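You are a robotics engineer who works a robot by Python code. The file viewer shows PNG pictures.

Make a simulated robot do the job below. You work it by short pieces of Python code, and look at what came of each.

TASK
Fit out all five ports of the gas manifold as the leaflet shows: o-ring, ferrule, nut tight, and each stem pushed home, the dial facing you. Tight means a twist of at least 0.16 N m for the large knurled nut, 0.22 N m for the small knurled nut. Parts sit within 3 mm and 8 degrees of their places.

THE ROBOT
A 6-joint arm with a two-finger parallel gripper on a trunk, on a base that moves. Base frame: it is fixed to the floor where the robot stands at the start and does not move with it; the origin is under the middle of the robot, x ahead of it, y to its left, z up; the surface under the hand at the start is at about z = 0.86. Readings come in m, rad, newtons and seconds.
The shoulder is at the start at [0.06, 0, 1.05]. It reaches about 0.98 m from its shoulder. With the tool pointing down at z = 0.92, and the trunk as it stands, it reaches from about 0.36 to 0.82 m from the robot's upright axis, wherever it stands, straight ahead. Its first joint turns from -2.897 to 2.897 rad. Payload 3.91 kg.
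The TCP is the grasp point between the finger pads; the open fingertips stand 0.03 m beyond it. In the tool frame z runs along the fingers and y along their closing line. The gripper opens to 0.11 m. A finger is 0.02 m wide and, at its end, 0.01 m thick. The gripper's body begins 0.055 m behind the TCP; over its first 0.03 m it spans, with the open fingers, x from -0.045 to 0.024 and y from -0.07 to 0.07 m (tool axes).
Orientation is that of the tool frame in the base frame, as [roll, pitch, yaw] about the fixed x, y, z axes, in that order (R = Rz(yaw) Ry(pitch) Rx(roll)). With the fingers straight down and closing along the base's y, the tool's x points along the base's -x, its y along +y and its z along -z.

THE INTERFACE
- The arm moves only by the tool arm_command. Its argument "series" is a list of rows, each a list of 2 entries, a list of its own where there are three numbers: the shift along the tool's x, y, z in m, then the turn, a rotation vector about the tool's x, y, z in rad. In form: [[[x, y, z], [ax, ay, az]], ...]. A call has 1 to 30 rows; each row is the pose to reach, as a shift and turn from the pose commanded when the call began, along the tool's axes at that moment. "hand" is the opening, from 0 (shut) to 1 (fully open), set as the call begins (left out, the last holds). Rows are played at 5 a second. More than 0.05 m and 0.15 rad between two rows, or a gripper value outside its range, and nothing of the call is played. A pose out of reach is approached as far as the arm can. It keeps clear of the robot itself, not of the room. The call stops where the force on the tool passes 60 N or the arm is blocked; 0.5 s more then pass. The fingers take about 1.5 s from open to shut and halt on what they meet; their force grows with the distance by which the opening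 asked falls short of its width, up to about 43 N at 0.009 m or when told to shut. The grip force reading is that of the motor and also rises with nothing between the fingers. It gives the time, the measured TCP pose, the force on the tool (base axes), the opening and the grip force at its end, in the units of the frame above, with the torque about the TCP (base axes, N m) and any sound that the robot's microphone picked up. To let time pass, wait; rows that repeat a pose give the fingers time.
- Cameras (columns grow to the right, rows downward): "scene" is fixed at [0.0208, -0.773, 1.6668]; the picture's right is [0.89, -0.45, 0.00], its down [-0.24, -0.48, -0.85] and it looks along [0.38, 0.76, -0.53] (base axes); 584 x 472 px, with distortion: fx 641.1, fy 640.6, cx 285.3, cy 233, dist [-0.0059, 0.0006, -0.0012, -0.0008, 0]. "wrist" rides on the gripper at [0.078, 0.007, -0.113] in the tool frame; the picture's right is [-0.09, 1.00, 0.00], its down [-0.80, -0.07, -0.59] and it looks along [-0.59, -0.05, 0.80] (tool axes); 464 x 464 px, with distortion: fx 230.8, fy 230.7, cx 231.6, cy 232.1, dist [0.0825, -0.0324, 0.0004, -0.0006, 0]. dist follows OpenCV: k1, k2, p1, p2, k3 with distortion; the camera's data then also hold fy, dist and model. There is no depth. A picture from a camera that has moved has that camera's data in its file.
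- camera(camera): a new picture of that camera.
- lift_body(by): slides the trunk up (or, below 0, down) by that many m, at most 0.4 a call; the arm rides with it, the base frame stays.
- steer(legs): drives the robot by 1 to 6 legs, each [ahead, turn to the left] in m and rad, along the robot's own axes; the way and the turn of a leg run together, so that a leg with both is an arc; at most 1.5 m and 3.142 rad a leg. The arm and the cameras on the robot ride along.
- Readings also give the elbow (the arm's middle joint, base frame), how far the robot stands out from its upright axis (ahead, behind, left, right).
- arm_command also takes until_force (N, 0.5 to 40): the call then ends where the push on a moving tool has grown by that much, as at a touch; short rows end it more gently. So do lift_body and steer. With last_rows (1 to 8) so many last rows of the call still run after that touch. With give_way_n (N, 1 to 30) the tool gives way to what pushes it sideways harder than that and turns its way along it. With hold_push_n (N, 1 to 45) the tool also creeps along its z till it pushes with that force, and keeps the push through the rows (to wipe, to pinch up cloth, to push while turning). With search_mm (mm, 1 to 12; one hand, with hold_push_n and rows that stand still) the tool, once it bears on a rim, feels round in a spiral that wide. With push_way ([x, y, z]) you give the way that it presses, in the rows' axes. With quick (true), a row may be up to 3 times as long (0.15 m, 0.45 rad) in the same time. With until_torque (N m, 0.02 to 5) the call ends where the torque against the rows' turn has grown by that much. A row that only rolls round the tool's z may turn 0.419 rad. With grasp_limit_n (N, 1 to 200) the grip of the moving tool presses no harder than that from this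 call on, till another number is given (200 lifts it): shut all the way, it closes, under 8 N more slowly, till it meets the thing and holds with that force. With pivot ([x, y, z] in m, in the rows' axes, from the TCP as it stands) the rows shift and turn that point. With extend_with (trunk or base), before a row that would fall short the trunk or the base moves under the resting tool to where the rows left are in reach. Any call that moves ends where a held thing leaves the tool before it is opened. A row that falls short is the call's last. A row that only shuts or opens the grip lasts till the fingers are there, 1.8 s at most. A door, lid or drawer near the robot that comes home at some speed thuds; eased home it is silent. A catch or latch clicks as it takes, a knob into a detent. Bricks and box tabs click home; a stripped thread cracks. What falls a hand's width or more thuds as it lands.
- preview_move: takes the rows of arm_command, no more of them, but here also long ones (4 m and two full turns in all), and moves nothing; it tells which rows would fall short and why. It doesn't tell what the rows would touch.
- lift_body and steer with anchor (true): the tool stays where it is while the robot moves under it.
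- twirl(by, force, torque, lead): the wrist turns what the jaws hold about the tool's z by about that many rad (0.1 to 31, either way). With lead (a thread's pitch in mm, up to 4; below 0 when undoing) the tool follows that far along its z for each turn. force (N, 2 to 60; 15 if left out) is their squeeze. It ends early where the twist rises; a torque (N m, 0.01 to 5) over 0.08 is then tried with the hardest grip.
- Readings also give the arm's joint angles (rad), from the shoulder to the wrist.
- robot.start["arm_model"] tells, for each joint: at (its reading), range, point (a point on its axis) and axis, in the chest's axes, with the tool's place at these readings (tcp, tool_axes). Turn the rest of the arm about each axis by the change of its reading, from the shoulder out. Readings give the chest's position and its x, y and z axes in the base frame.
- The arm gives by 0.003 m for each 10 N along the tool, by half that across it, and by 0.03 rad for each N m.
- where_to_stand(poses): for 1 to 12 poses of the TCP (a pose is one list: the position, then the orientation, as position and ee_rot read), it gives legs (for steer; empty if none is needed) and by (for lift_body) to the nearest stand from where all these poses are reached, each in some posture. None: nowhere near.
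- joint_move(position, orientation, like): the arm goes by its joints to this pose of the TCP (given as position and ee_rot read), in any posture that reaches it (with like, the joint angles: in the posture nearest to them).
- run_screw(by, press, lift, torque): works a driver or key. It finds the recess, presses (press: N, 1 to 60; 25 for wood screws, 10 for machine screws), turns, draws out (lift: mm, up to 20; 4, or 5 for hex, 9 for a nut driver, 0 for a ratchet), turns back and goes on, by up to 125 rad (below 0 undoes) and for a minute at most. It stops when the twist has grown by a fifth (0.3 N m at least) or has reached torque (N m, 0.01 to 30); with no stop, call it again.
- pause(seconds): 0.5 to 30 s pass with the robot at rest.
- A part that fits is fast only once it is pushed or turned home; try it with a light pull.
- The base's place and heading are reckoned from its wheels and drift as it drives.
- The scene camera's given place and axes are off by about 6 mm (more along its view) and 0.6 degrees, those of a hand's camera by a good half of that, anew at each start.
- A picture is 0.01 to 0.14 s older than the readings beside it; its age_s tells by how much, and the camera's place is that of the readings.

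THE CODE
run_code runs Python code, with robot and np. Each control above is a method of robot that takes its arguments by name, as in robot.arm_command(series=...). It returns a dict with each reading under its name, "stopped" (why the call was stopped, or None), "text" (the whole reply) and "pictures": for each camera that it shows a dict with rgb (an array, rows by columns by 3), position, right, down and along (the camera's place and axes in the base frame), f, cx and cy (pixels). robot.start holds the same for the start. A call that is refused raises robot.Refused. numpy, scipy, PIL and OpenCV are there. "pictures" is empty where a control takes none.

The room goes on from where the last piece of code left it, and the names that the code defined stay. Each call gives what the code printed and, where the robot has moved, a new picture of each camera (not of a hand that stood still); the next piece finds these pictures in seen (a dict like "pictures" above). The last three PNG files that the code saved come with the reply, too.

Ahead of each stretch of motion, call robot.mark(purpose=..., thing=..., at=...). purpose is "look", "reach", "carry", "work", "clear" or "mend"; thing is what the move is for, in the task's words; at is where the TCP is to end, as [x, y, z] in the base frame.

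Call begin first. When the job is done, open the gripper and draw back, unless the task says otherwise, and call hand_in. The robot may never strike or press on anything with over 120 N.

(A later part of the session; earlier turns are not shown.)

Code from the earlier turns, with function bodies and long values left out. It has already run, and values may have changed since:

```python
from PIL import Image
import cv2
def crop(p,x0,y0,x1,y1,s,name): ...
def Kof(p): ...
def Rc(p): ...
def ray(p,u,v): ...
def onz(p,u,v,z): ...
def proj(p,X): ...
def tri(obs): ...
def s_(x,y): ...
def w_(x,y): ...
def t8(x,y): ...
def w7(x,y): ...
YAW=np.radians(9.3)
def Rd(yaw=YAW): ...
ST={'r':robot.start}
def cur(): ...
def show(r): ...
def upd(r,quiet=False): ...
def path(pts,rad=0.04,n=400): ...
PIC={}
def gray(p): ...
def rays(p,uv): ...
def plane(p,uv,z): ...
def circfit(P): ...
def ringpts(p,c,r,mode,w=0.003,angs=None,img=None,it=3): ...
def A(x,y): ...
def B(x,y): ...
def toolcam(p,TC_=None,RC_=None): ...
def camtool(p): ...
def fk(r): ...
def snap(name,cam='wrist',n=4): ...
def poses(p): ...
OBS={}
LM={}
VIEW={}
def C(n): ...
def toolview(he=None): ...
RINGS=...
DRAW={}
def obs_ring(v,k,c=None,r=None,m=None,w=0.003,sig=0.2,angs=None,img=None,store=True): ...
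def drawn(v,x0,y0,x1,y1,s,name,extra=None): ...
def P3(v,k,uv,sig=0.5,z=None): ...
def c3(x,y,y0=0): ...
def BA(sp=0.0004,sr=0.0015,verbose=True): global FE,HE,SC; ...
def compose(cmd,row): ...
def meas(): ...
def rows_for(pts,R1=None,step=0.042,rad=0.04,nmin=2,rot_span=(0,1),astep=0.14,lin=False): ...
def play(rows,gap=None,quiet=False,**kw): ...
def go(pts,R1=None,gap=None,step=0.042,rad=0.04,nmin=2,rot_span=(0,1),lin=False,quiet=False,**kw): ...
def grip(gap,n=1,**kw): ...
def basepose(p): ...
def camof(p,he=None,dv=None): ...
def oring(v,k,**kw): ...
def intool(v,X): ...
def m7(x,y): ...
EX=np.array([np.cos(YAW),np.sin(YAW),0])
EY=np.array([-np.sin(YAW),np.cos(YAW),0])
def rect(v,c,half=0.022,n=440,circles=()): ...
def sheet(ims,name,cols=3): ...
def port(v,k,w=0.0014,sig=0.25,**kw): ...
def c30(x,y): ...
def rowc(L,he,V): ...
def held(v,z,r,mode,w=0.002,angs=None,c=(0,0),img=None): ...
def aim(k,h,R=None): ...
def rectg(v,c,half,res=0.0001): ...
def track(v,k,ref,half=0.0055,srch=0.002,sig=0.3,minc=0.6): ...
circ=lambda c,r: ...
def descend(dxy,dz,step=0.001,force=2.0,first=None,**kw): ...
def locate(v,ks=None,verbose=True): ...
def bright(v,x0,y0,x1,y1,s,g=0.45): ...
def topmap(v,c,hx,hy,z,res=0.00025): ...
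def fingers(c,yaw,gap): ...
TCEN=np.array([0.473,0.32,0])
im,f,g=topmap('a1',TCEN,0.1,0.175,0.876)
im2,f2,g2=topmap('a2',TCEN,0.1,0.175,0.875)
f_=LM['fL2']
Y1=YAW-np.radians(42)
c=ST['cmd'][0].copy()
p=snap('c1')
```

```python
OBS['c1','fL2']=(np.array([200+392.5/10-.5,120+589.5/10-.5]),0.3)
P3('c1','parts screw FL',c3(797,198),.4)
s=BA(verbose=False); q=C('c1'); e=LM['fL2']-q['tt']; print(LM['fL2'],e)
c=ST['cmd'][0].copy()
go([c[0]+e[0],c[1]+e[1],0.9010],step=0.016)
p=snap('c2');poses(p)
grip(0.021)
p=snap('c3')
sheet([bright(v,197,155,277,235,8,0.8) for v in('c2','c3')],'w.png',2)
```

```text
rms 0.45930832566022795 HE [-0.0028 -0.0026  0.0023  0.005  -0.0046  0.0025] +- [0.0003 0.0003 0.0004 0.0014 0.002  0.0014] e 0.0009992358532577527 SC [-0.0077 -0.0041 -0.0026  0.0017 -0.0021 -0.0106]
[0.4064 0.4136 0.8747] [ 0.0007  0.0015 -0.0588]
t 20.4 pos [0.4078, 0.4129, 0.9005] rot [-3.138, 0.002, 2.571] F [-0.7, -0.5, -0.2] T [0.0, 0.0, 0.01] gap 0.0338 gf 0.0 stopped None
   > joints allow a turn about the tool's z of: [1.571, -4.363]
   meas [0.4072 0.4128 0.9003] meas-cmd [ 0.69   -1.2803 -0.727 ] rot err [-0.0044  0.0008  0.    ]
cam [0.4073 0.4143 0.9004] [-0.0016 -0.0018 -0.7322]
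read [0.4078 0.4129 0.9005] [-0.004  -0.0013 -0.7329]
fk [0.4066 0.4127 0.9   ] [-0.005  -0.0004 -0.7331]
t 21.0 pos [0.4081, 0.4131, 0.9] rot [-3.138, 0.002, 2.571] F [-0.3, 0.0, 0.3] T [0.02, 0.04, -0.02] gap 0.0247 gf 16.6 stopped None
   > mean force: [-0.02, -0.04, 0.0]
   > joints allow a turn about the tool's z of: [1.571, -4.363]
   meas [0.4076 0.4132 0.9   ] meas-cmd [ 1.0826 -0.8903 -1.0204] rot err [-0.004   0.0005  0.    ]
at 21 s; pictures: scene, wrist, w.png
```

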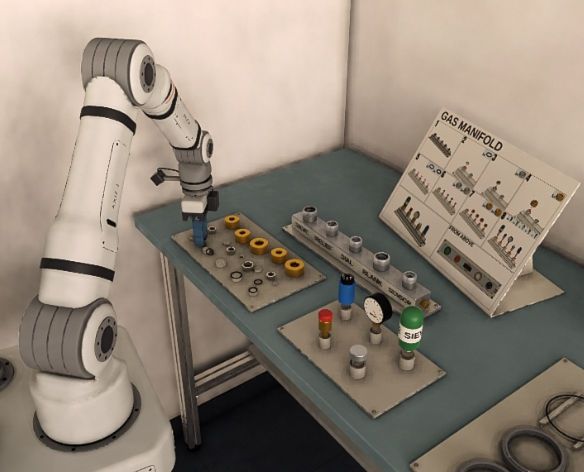

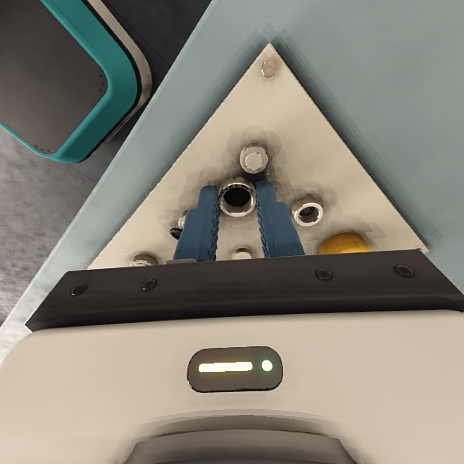

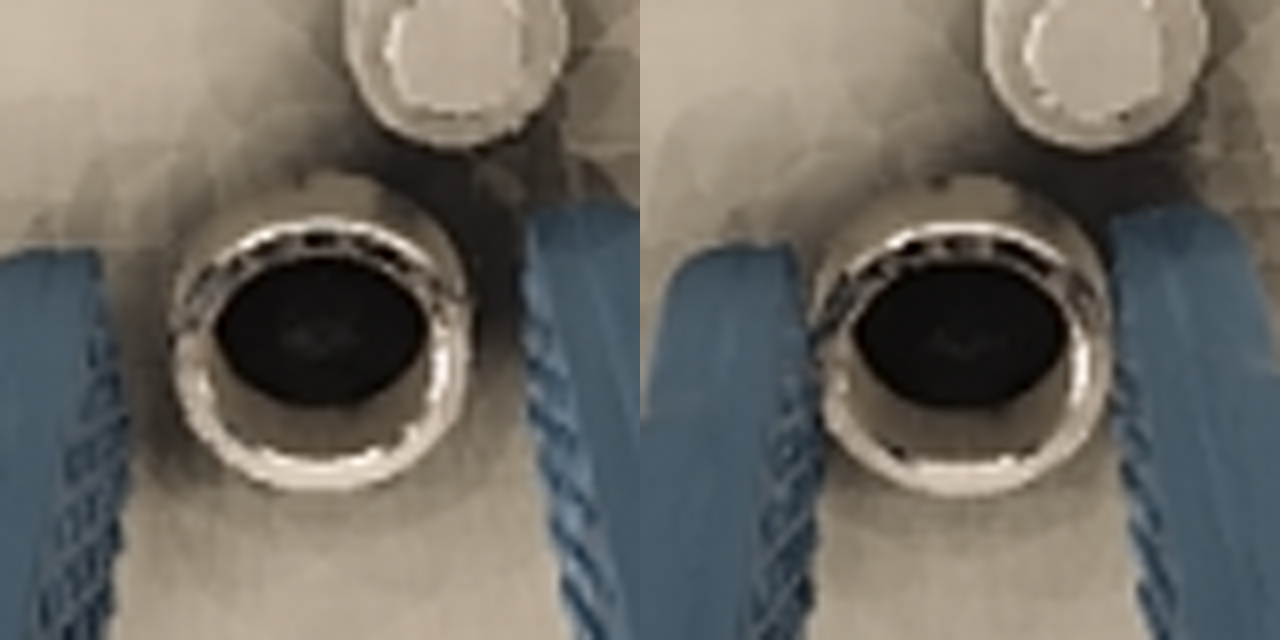

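```python
def trect(v,z,half=0.018,n=540,circles=(),c=(0,0),g=0.8):
    q=toolview(); t=np.linspace(-half,half,n); a,b=np.meshgrid(t,t)
    X=np.c_[c[0]+b.ravel(),c[1]-a.ravel(),np.full(a.size,z)]   # up = ahead (-x tool), left = +y tool
    U=proj(q,X).reshape(n,n,2).astype(np.float32)
    src=(np.clip(np.mean(PIC[v]['raw'],0)/255,0,1)**g*255).astype(np.uint8)
    im=cv2.remap(src,U[...,0],U[...,1],cv2.INTER_CUBIC)
    for r in circles:
        for an in np.radians(np.arange(0,360,6)):
            cv2.circle(im,(int(round((n-1)/2*(1+r*np.cos(an)/half))),int(round((n-1)/2*(1+r*np.sin(an)/half)))),1,(255,0,0),-1)
    cv2.drawMarker(im,(n//2,n//2),(0,255,0),cv2.MARKER_CROSS,12,1)
    return im
hf=held('c3',0.025,0.0123,'down',w=0.0015,angs=np.r_[np.arange(-25,26,4),np.arange(130,231,4)])
hf=np.array([hf[0],0,0.034])
t=aim(1,hf); print(t)
robot.mark(purpose='carry',thing='large ferrule',at=[float(t[0]),float(t[1]),0.962])
c=ST['cmd'][0].copy()
go([c+[0,0,0.10],[t[0],t[1],1.02],[t[0],t[1],0.971]],Rd(),rad=0.06,rot_span=(0.1,0.85))
p=snap('c4');poses(p)
track('c4','mscrew FL','b2'); port('c4',2); track('c4','parts screw BR','b2'); port('c4',3,angs=np.arange(-60,200,7.5),sig=0.4); locate('c4')
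q=C('c4'); print('error',q['tt']+q['tR']@hf-LM['p1'])
sheet([trect('c3',0.025,circles=(0.01235,),c=(hf[0],0)),trect('c4',0.025,circles=(0.01235,),c=(hf[0],0)),rect('c4',LM['p1'],0.024,540,circles=(0.0128,0.0158))],'w.png')
```

```text
held c3 [ 0.0006 -0.      0.025 ] r 0.01273 sd 0.00011 39
[0.6475 0.337  0.9637]
t 23.9 pos [0.6465, 0.3365, 0.9699] rot [-3.138, 0.001, -2.982] F [-0.5, 0.3, -0.8] T [0.0, 0.01, -0.05] gap 0.0244 gf 16.7 stopped None
   > joints allow a turn about the tool's z of: [2.618, -3.316]
   meas [0.6469 0.3357 0.9696] meas-cmd [-0.6132 -1.32   -1.3649] rot err [-0.003  -0.0012 -0.0034]
cam [0.6468 0.3362 0.9705] [-0.0001 -0.0004 -0.0006]
read [0.6465 0.3365 0.9699] [-0.0034 -0.0016 -0.0027]
fk [0.6474 0.3348 0.9694] [-0.0026 -0.0008 -0.0041]
c4 mscrew FL shift mm -0.5 -0.6 ncc 0.88 
c4 p2 [0.6588 0.2581 0.9296] r 0.00968 sd 0.00031 48
c4 parts screw BR shift mm -0.4 0.1 ncc 0.9 
c4 p3 [0.671  0.1796 0.9295] r 0.00969 sd 0.00017 35
c4 corr [ 0.0003  0.0003  0.0004  0.0001 -0.0001  0.0001] tcp [0.6473 0.3359 0.9702] res [ 0.4  0.1 -0.1  0.   0.1 -0.1 -0.1  0.5]
error [-0.0002 -0.0012  0.0065]
at 24 s; pictures: scene, wrist, w.png
```

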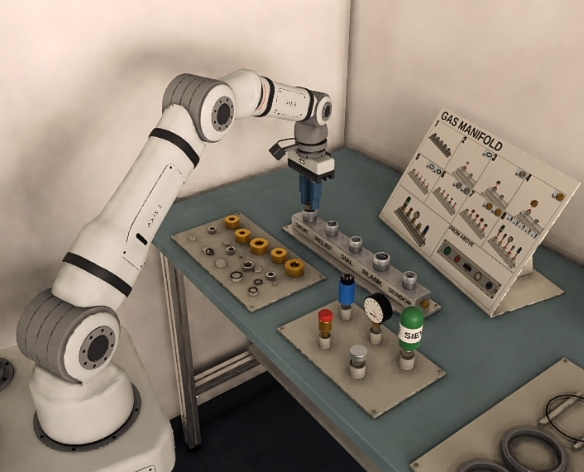

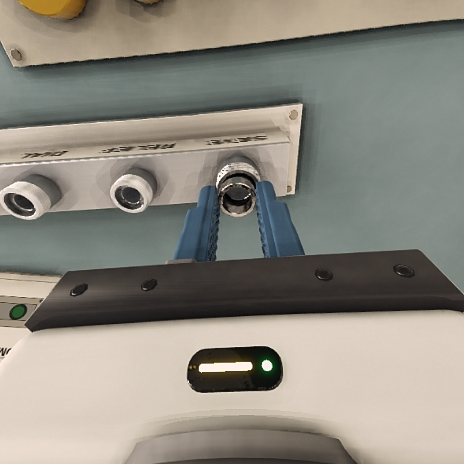

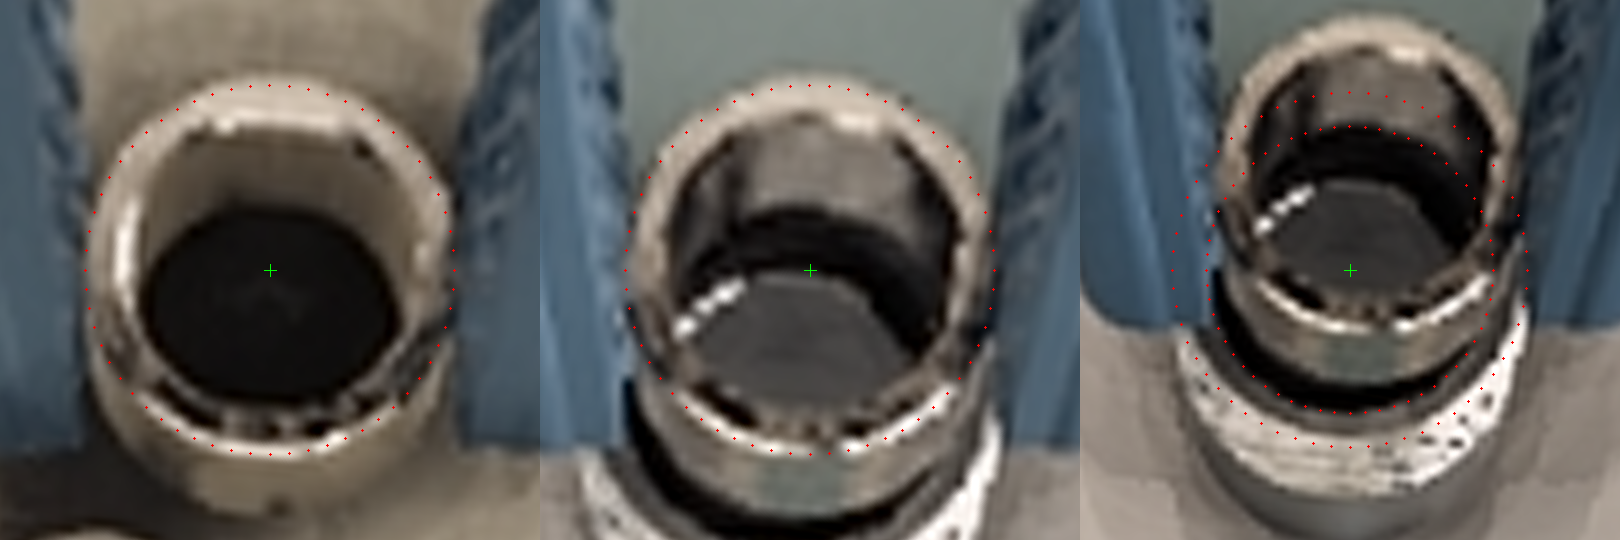

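```python
hf=np.array([0.001,0,0.034])
descend([0.0003,0.0006],0.014,first=[0.002,0.004],force=2.5)
p=snap('c5');poses(p)
track('c5','mscrew FL','b4'); port('c5',2); locate('c5')
q=C('c5'); print('error',q['tt']+q['tR']@hf-LM['p1'])
crop(p,190,150,290,240,12,'w2.png')
```

```text
t 26.1 pos [0.649, 0.3377, 0.9628] rot [-3.138, -0.001, -2.982] F [0.2, 0.5, 0.8] T [-0.03, 0.01, 0.0] gap 0.0244 gf 16.6 stopped stopped in row 8: the force on the tool changed by as much as was asked; the commanded pose now lies on the row's line, as far along as the tool got
   > joints allow a turn about the tool's z of: [2.618, -3.316]
   > stopped in row 8: the force on the tool changed by as much as was asked; the commanded pose now lies on the row's line, as far along as the tool got
   meas [0.6487 0.3373 0.9627] meas-cmd [0. 0. 0.] rot err [-0.0028 -0.0007 -0.0034]
cam [0.6474 0.3384 0.962 ] [-0.0009 -0.0005 -0.0024]
read [0.649  0.3377 0.9628] [-0.0037  0.0004 -0.0027]
fk [0.6484 0.337  0.9627] [-0.0019 -0.0018 -0.0041]
c5 mscrew FL shift mm -0.2 0.2 ncc 0.92 
c5 p2 [0.659  0.2584 0.9296] r 0.00965 sd 0.00017 48
c5 corr [ 0.0002 -0.0001  0.0002 -0.     -0.0001 -0.    ] tcp [0.6485 0.3374 0.9627] res [ 0.1  0.1 -0.2  0.1]
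error [ 0.0006  0.0003 -0.0009]
at 26 s; pictures: scene, wrist, w2.png
```

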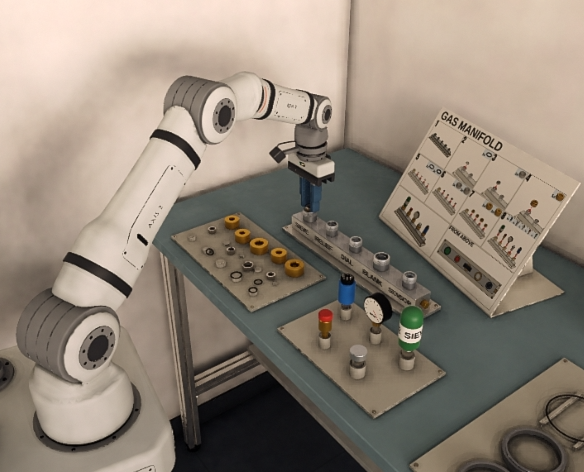

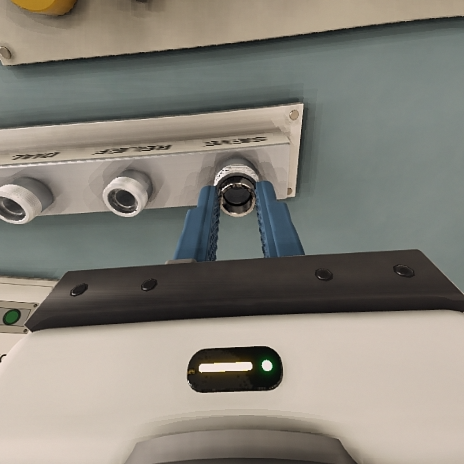

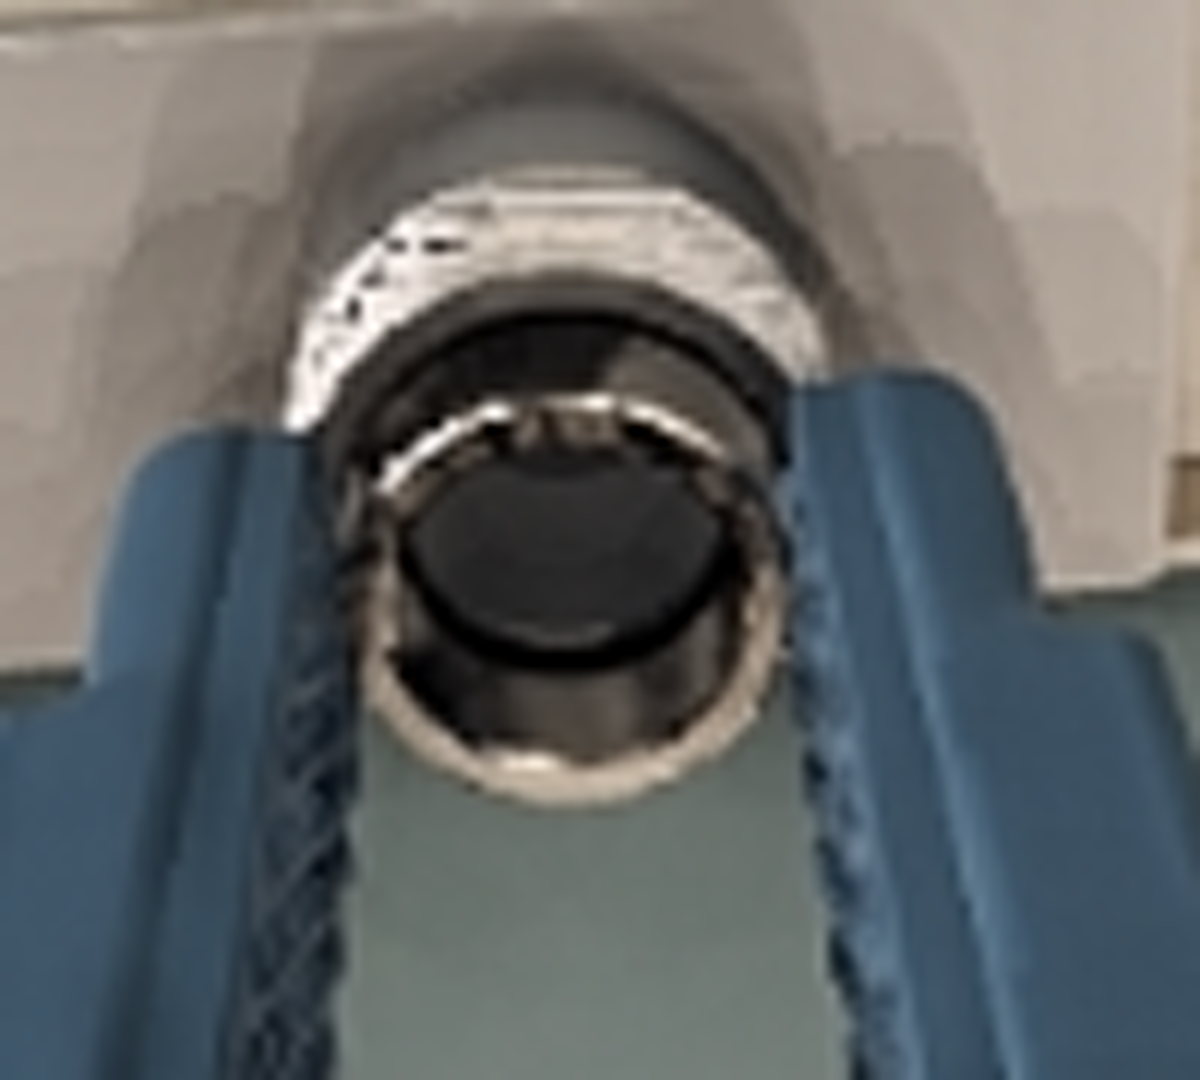

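```python
robot.mark(purpose='clear',thing='large ferrule',at=list(map(float,ST['cmd'][0])))
grip(0.036)
p=snap('c6')
track('c6','mscrew FL','b4'); port('c6',2); locate('c6')
q=C('c6')
crop(p,190,150,290,240,12,'w2.png')
sheet([rect('c6',LM['p1']+[0,0,dz],0.022,540,circles=r) for dz,r in((0,(0.0128,0.0158)),(0.0085,(0.0098,0.01235)))],'w.png',2)
```

```text
t 26.6 pos [0.6492, 0.3378, 0.9624] rot [-3.138, -0.001, -2.982] F [0.0, 0.3, -0.3] T [-0.01, -0.04, 0.0] gap 0.0362 gf 0.1 stopped None
   > mean force: [-0.01, -0.3, 0.26]
   > joints allow a turn about the tool's z of: [2.618, -3.316]
   meas [0.6491 0.3375 0.9622] meas-cmd [ 1.2262 -0.0842 -0.575 ] rot err [-0.0029 -0.0006 -0.0034]
c6 mscrew FL shift mm -0.2 0.2 ncc 0.92 
c6 p2 [0.659  0.2585 0.9296] r 0.00971 sd 0.00019 48
c6 corr [ 0.0002 -0.0002  0.0003  0.     -0.0001 -0.0002] tcp [0.6488 0.3374 0.9623] res [ 0.3  0.3 -0.3  0. ]
at 27 s; pictures: scene, wrist, w2.png, w.png
```

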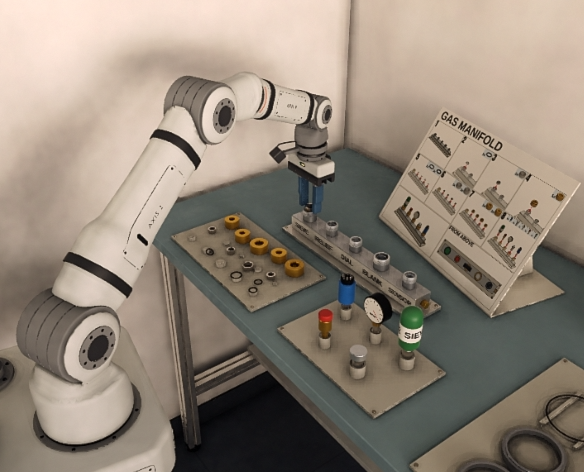

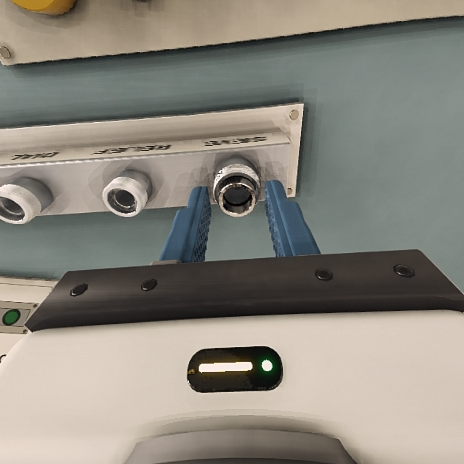

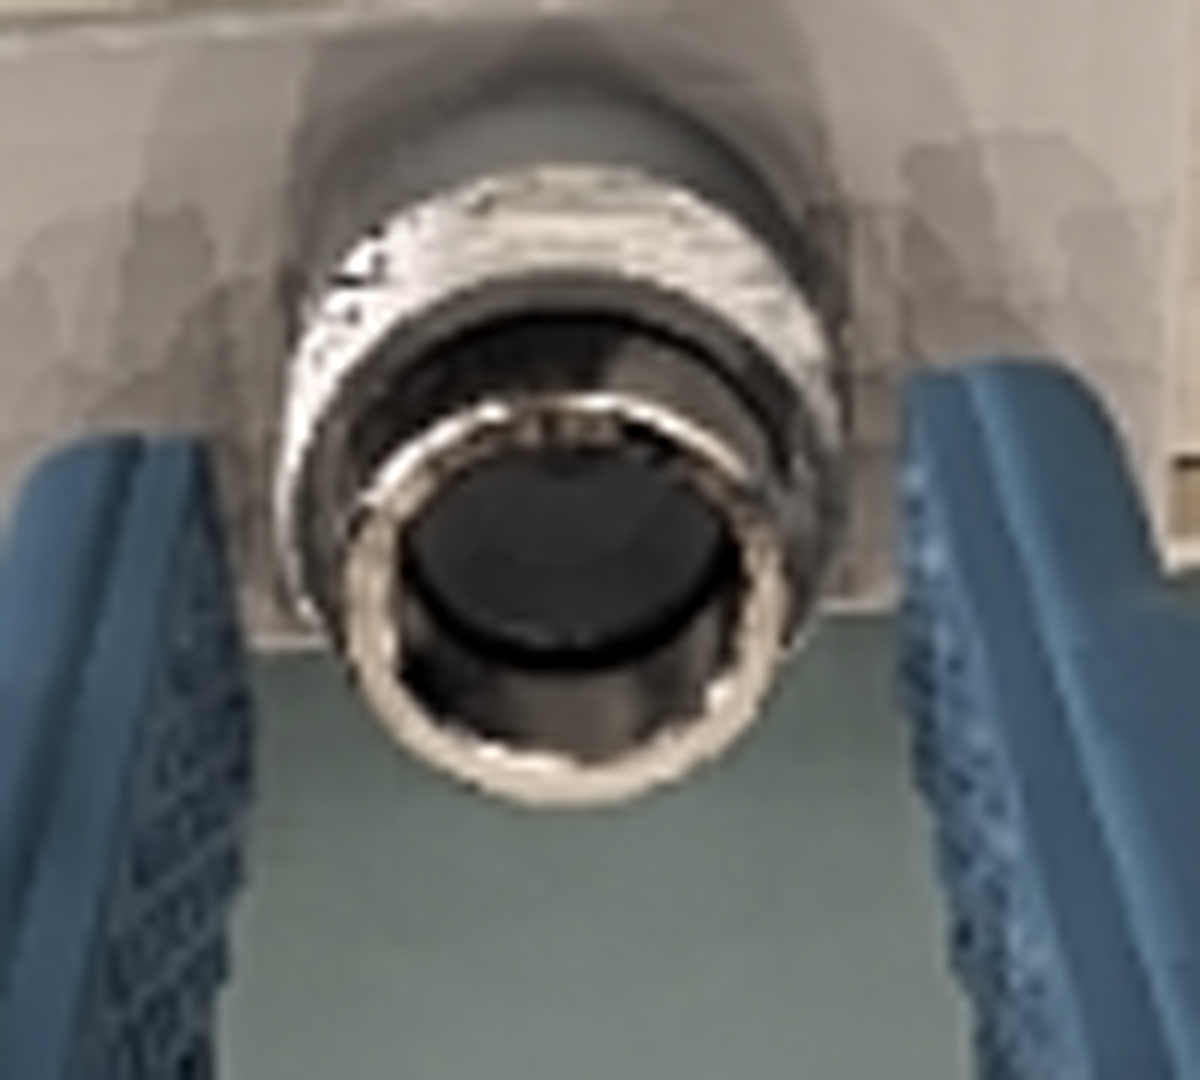

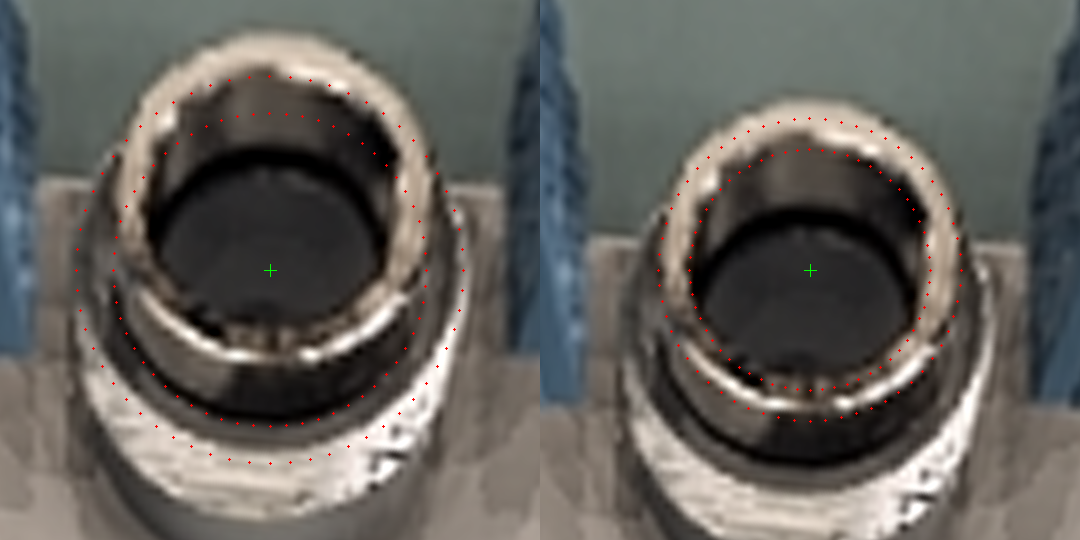

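```python
NUT={'n1':(496,110,.0175),'n2':(579,222,.0175),'n3':(714,302,.0205),'n4':(872,377,.0175),'n5':(997,473,.0205)}
for k,(x,y,r) in NUT.items():
    LM[k]=onz(C('s1'),*t8(x,y)[1:],0.887); RINGS[k]=(None,r,'down')
def yel(v): a=PIC[v]['rgb'].astype(float); return a[...,0]+a[...,1]-2*a[...,2]
def nut(v,k,w=0.003,**kw): return obs_ring(v,k,c=LM[k],r=RINGS[k][1],m='down',w=w,img=yel(v),**kw)
for k in NUT: nut('s1',k,w=0.004,sig=0.35)
for k in('n1','n3'): nut('a1',k)
nut('c1','n1'); nut('w0','n5')
drawn('a1',140,185,380,250,6,'w.png'); drawn('s1',215,208,315,283,12,'m.png')
```

```text
s1 n1 [0.4958 0.4449 0.887 ] r 0.01817 sd 0.00096 48
s1 n2 [0.493  0.3766 0.887 ] r 0.01781 sd 0.00072 48
s1 n3 [0.5089 0.3205 0.887 ] r 0.02104 sd 0.00081 48
s1 n4 [0.5316 0.2669 0.887 ] r 0.01786 sd 0.00067 48
s1 n5 [0.5403 0.2099 0.887 ] r 0.02107 sd 0.00072 48
a1 n1 [0.4964 0.4483 0.887 ] r 0.01732 sd 0.00065 48
a1 n3 [0.5089 0.3243 0.887 ] r 0.02048 sd 0.00051 48
c1 n1 [0.4957 0.4503 0.887 ] r 0.01735 sd 0.00058 48
w0 n5 [0.5406 0.2113 0.887 ] r 0.02058 sd 0.00059 48
at 27 s; pictures: w.png, m.png
```

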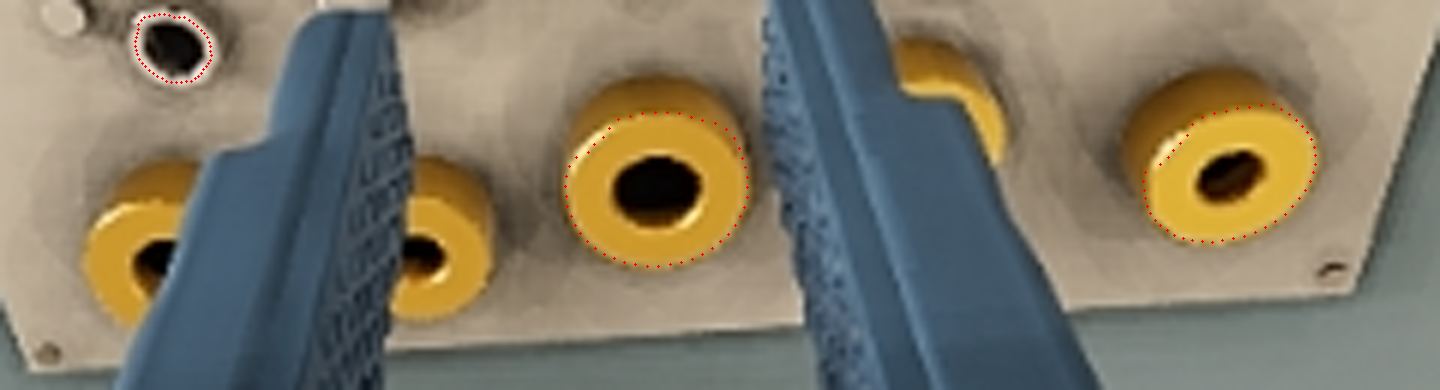

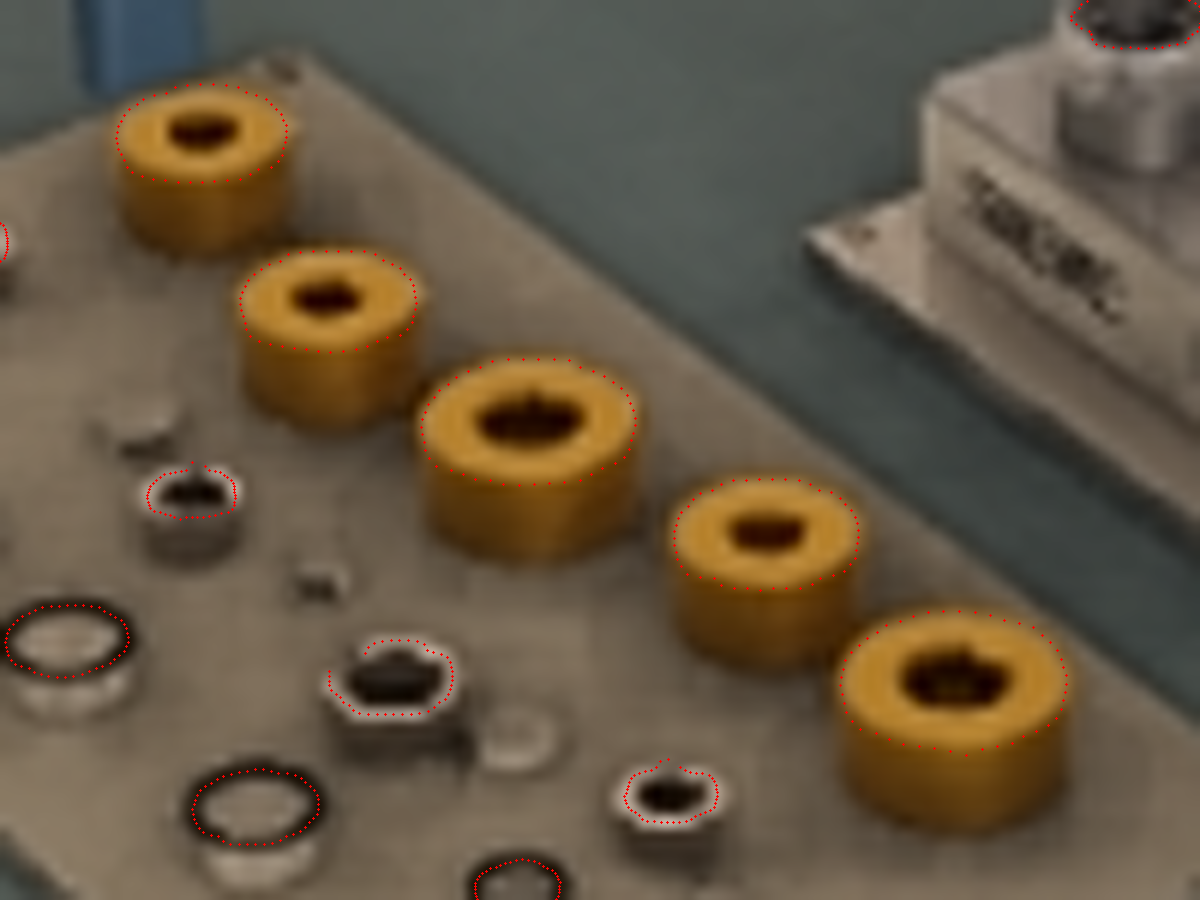

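```python
for k in NUT: OBS.pop(('s1',k),None)
for k in [k for k in OBS if k[1] in NUT]: OBS.pop(k)
for k in NUT: LM[k]=onz(C('s1'),*t8(*NUT[k][:2])[1:],0.8855)
LM['n3'],_=nut('a1','n3',store=False); n=LM['n3']
robot.mark(purpose='reach',thing='large knurled nut',at=[float(n[0]),float(n[1]),0.9])
c=ST['cmd'][0].copy()
go([c+[0,0,0.035],[n[0],n[1],0.995],[n[0],n[1],0.94]],Rd(),gap=0.051,rad=0.05)
p=snap('d1');poses(p)
n,_=nut('d1','n3',store=False); print(intool('d1',n))
drawn('d1',100,100,400,270,5,'w.png')
```

```text
a1 n3 [0.5099 0.3245 0.8855] r 0.0206 sd 0.00052 48
t 28.4 pos [0.5109, 0.3248, 0.9396] rot [-3.138, -0.001, -2.982] F [-1.0, 0.6, 0.0] T [0.0, 0.02, 0.0] gap 0.0514 gf 0.0 stopped None
   > joints allow a turn about the tool's z of: [2.443, -3.491]
   meas [0.5104 0.3246 0.9391] meas-cmd [ 0.4715  0.1217 -0.8896] rot err [-0.0029 -0.0001 -0.0025]
cam [0.5091 0.3238 0.9396] [-0.002  -0.0006 -0.0015]
read [0.5109 0.3248 0.9396] [-0.0037  0.0004 -0.0027]
fk [0.5098 0.3244 0.9386] [-0.002  -0.0007 -0.0023]
d1 n3 [0.51   0.3247 0.8855] r 0.02054 sd 0.0003 48
[-0.0001  0.0004  0.0536]
at 28 s; pictures: scene, wrist, w.png
```

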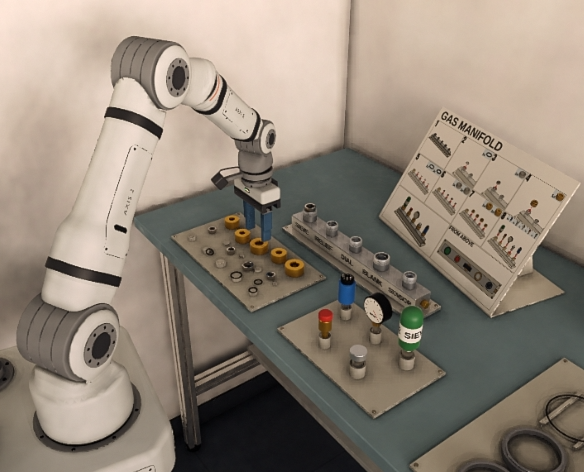

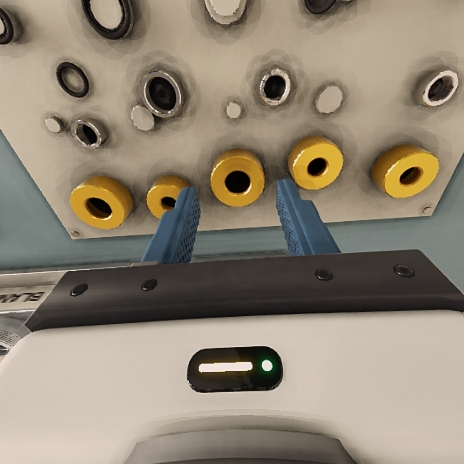

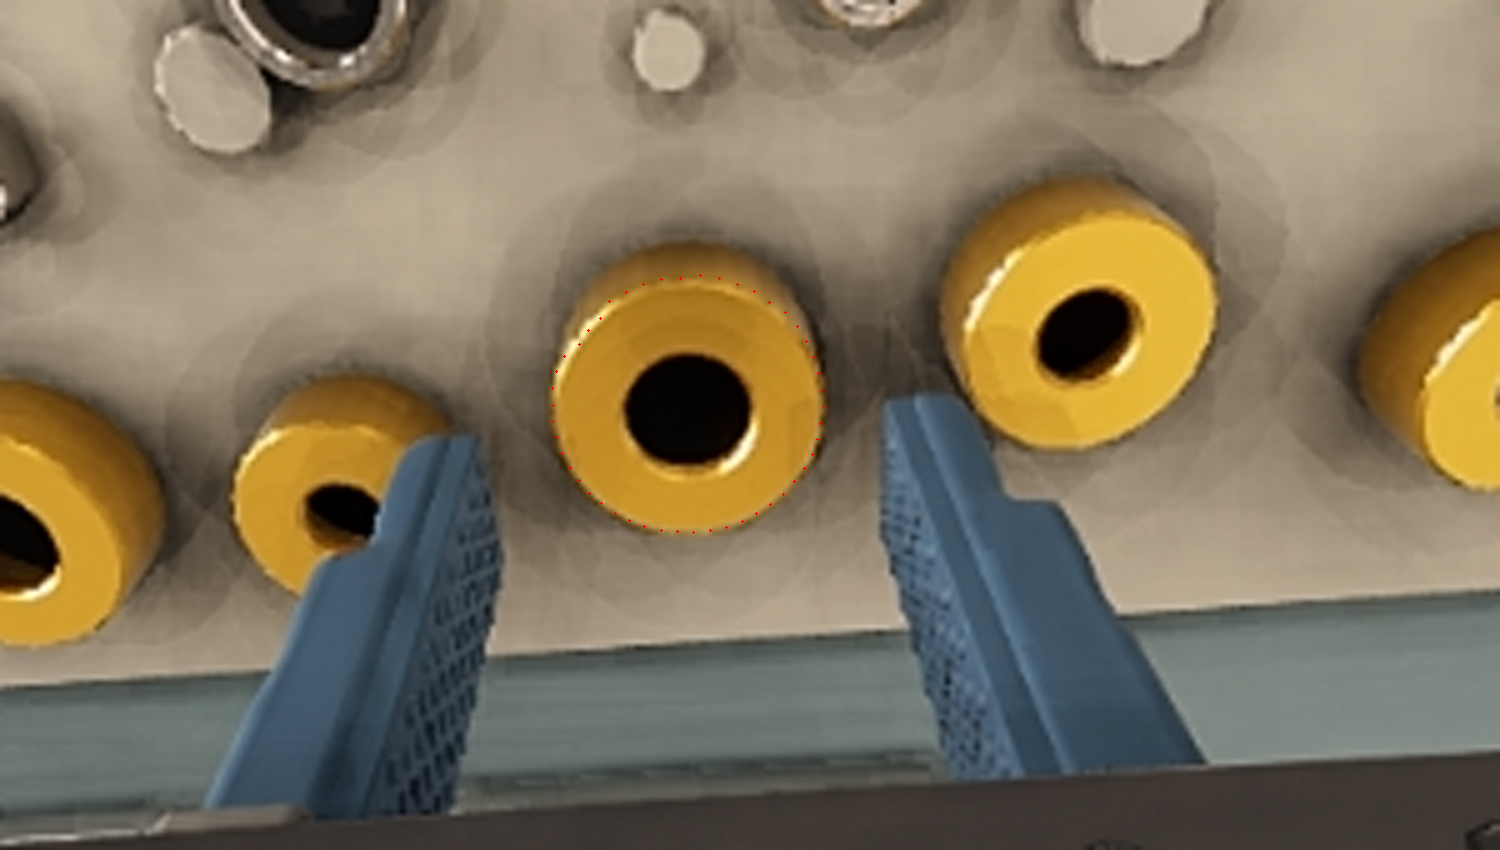

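```python
for k in('n1','n2','n5'): LM[k],_=nut('d1',k,w=0.004,store=False)
LM['n4'],_=nut('d1','n4',w=0.004,store=False,angs=np.r_[np.arange(-170,10,7.5)])
print([(k,(LM[k]-LM['n3'])@EY) for k in NUT])
c=ST['cmd'][0].copy()
go([c[0],c[1]+0.0003,0.9005],step=0.018)
grip(0.035)
p=snap('d2');poses(p)
zt=0.8855
hn=held('d2',C('d2')['tt'][2]-zt,0.0205,'down',w=0.002,angs=np.r_[np.arange(-50,51,4),np.arange(130,231,4)],img=yel('d2'))
sheet([trect('d2',hn[2],half=0.03,circles=(0.0098,0.0205),c=(hn[0],0),n=720)],'w.png',1)
```

```text
d1 n1 [0.4972 0.4487 0.8855] r 0.0173 sd 0.00054 48
d1 n2 [0.4945 0.381  0.8855] r 0.01725 sd 0.00052 48
d1 n5 [0.5411 0.2144 0.8855] r 0.02041 sd 0.00029 48
d1 n4 [0.5324 0.2706 0.8855] r 0.01699 sd 0.00081 24
[('n1', np.float64(0.12463218989078936)), ('n2', np.float64(0.05823551408044357)), ('n3', np.float64(0.0)), ('n4', np.float64(-0.05685758218182153)), ('n5', np.float64(-0.1137449087996573))]
t 29.6 pos [0.5108, 0.324, 0.9002] rot [-3.138, -0.001, -2.982] F [0.4, -0.7, 0.3] T [0.01, -0.03, 0.02] gap 0.0514 gf 0.1 stopped None
   > joints allow a turn about the tool's z of: [2.443, -3.491]
   meas [0.5105 0.3237 0.9   ] meas-cmd [ 0.5803 -1.0956 -0.5019] rot err [-0.0034  0.0007 -0.0034]
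t 30.7 pos [0.5108, 0.3226, 0.9008] rot [-3.138, -0.001, -2.982] F [0.6, -0.8, 0.2] T [0.02, 0.01, 0.02] gap 0.0413 gf 25.9 stopped None
   > mean force: [0.06, 0.18, -0.06]
   > joints allow a turn about the tool's z of: [2.443, -3.491]
   meas [0.5102 0.3226 0.9   ] meas-cmd [ 0.3023 -2.1718 -0.5342] rot err [-0.0045  0.0011 -0.0027]
cam [0.5087 0.3238 0.8996] [-0.0008 -0.0007 -0.0029]
read [0.5108 0.3226 0.9008] [-0.0037  0.0004 -0.0027]
fk [0.5096 0.3227 0.8991] [-0.0054  0.0017 -0.0027]
held d2 [-0.      0.0001  0.0142] r 0.02059 sd 0.00043 52
at 31 s; pictures: scene, wrist, w.png
```

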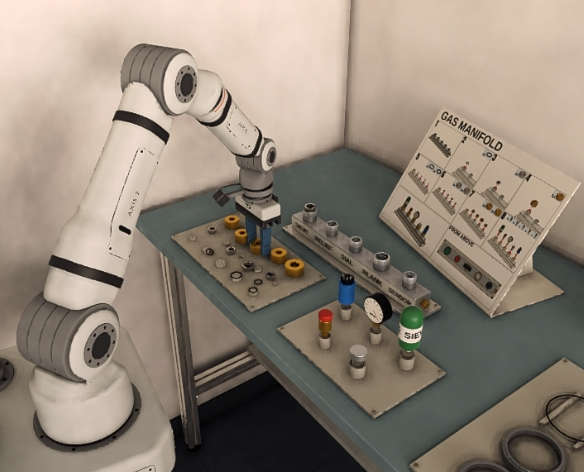

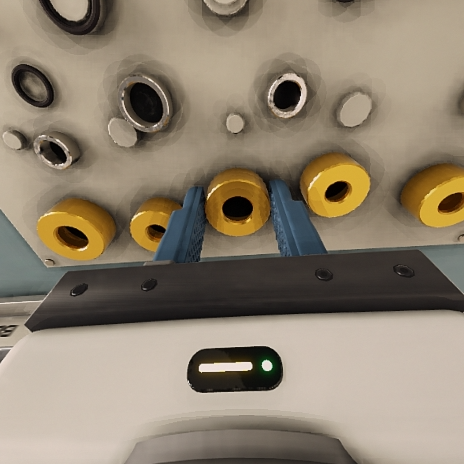

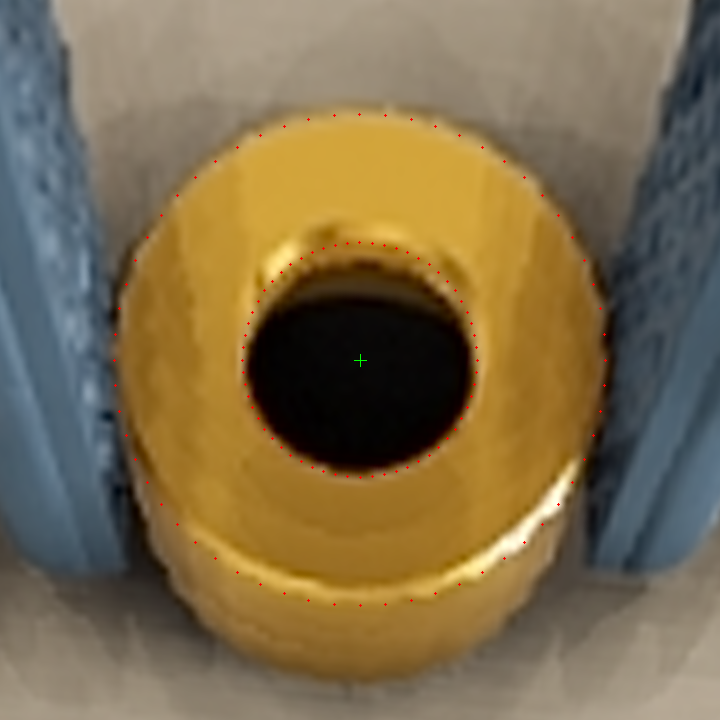

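```python
hn=np.array([-0.001,0,0.034])
for k in('n1','n2','n4','n5'): LM[k]=LM[k]+0.0007*EX
t=aim(1,hn); print(t)
robot.mark(purpose='carry',thing='large knurled nut',at=[float(t[0]),float(t[1]),0.962])
c=ST['cmd'][0].copy(); t=t+[-0.0005,0.0002,0]
go([c+[0,0,0.11],[t[0],t[1],1.015],[t[0],t[1],0.979]],Rd(),rad=0.05)
p=snap('d3');poses(p)
track('d3','mscrew FL','b2'); port('d3',2); track('d3','parts screw BR','b2'); port('d3',3); locate('d3')
q=C('d3'); print('error',q['tt']+q['tR']@hn-LM['p1'])
sheet([trect('d3',0.0142,half=0.03,circles=(0.0098,0.0205),c=(hn[0],0),n=600),rect('d3',LM['p1']-[0,0,0.012],0.03,600,circles=(0.0158,))],'w.png',2)
```

```text
[0.646  0.3367 0.9637]
t 32.8 pos [0.6464, 0.3366, 0.9795] rot [-3.138, -0.001, -2.982] F [-0.2, -0.4, -0.4] T [-0.04, 0.03, 0.01] gap 0.0413 gf 25.7 stopped None
   > joints allow a turn about the tool's z of: [2.618, -3.316]
   meas [0.6465 0.3362 0.9783] meas-cmd [ 1.0343 -0.7041 -0.6654] rot err [-0.0036  0.0007 -0.0034]
cam [0.6461 0.3364 0.9795] [-0.0023 -0.0005 -0.0028]
read [0.6464 0.3366 0.9795] [-0.0037  0.0004 -0.0027]
fk [0.6466 0.3358 0.9772] [-0.0036  0.0011 -0.0041]
d3 mscrew FL shift mm -0.1 -0.5 ncc 0.92 
d3 p2 [0.6593 0.2577 0.9296] r 0.00971 sd 0.00015 48
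d3 parts screw BR shift mm -0.1 -0.2 ncc 0.91 
d3 p3 [0.6716 0.1792 0.9295] r 0.00973 sd 0.00021 48
d3 corr [ 0.      0.0003  0.0001 -0.0001  0.0001  0.0001] tcp [0.6465 0.3365 0.9784] res [-0.  -0.   0.4 -0.2 -0.  -0.2 -0.1  0.4]
error [ 0.0005 -0.0003  0.0148]
at 33 s; pictures: scene, wrist, w.png
```

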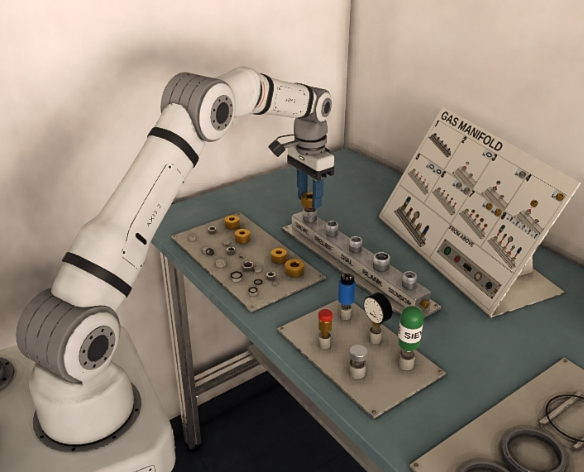

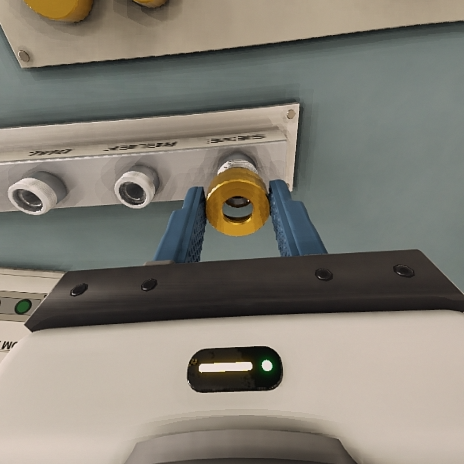

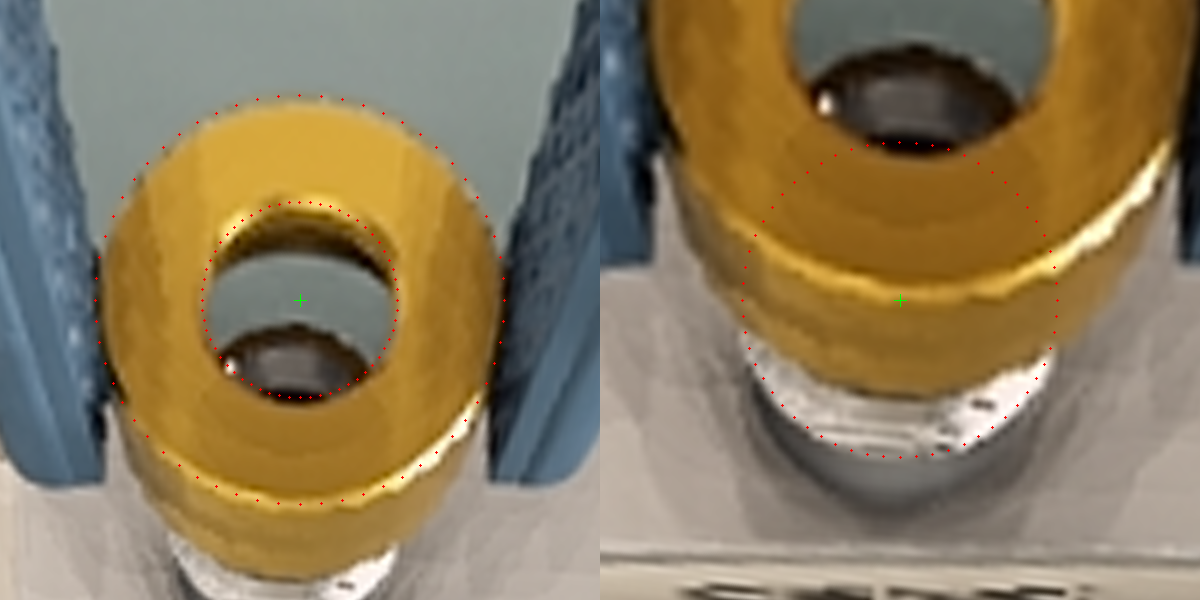

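```python
descend([-0.0008,-0.0001],0.024,first=[0.003,0.006,0.009,0.012,0.0135],force=3)
p=snap('d4');poses(p)
track('d4','mscrew FL','b4'); port('d4',2); locate('d4')
q=C('d4'); print('error',q['tt']+q['tR']@hn-LM['p1'])
sheet([trect('d4',0.0142,half=0.03,circles=(0.0098,0.0205),c=(hn[0],0),n=600),rect('d4',LM['p1']-[0,0,0.012],0.03,600,circles=(0.0158,))],'w.png',2)
```

```text
t 35.4 pos [0.6453, 0.3373, 0.9605] rot [-3.138, -0.001, -2.982] F [-0.9, 0.1, -1.6] T [-0.02, -0.02, -0.01] gap 0.0413 gf 26.0 stopped stopped in row 11: the force on the tool changed by as much as was asked; the commanded pose now lies on the row's line, as far along as the tool got
   > joints allow a turn about the tool's z of: [2.618, -3.316]
   > stopped in row 11: the force on the tool changed by as much as was asked; the commanded pose now lies on the row's line, as far along as the tool got
   meas [0.6455 0.3371 0.9607] meas-cmd [0. 0. 0.] rot err [-0.0034  0.0003 -0.0034]
cam [0.6454 0.3366 0.961 ] [-0.0023 -0.0004 -0.0029]
read [0.6453 0.3373 0.9605] [-0.0037  0.0004 -0.0027]
fk [0.6456 0.3369 0.9609] [-0.003   0.0001 -0.004 ]
d4 mscrew FL shift mm -0.3 0.3 ncc 0.92 
d4 p2 [0.6588 0.2583 0.9296] r 0.00972 sd 0.00025 48
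d4 corr [ 0.0004 -0.0001  0.0002 -0.0001 -0.0001  0.0001] tcp [0.6459 0.3368 0.961 ] res [-0.1  0.  -0.   0.2]
error [-0.0001 -0.     -0.0027]
at 35 s; pictures: scene, wrist, w.png
```

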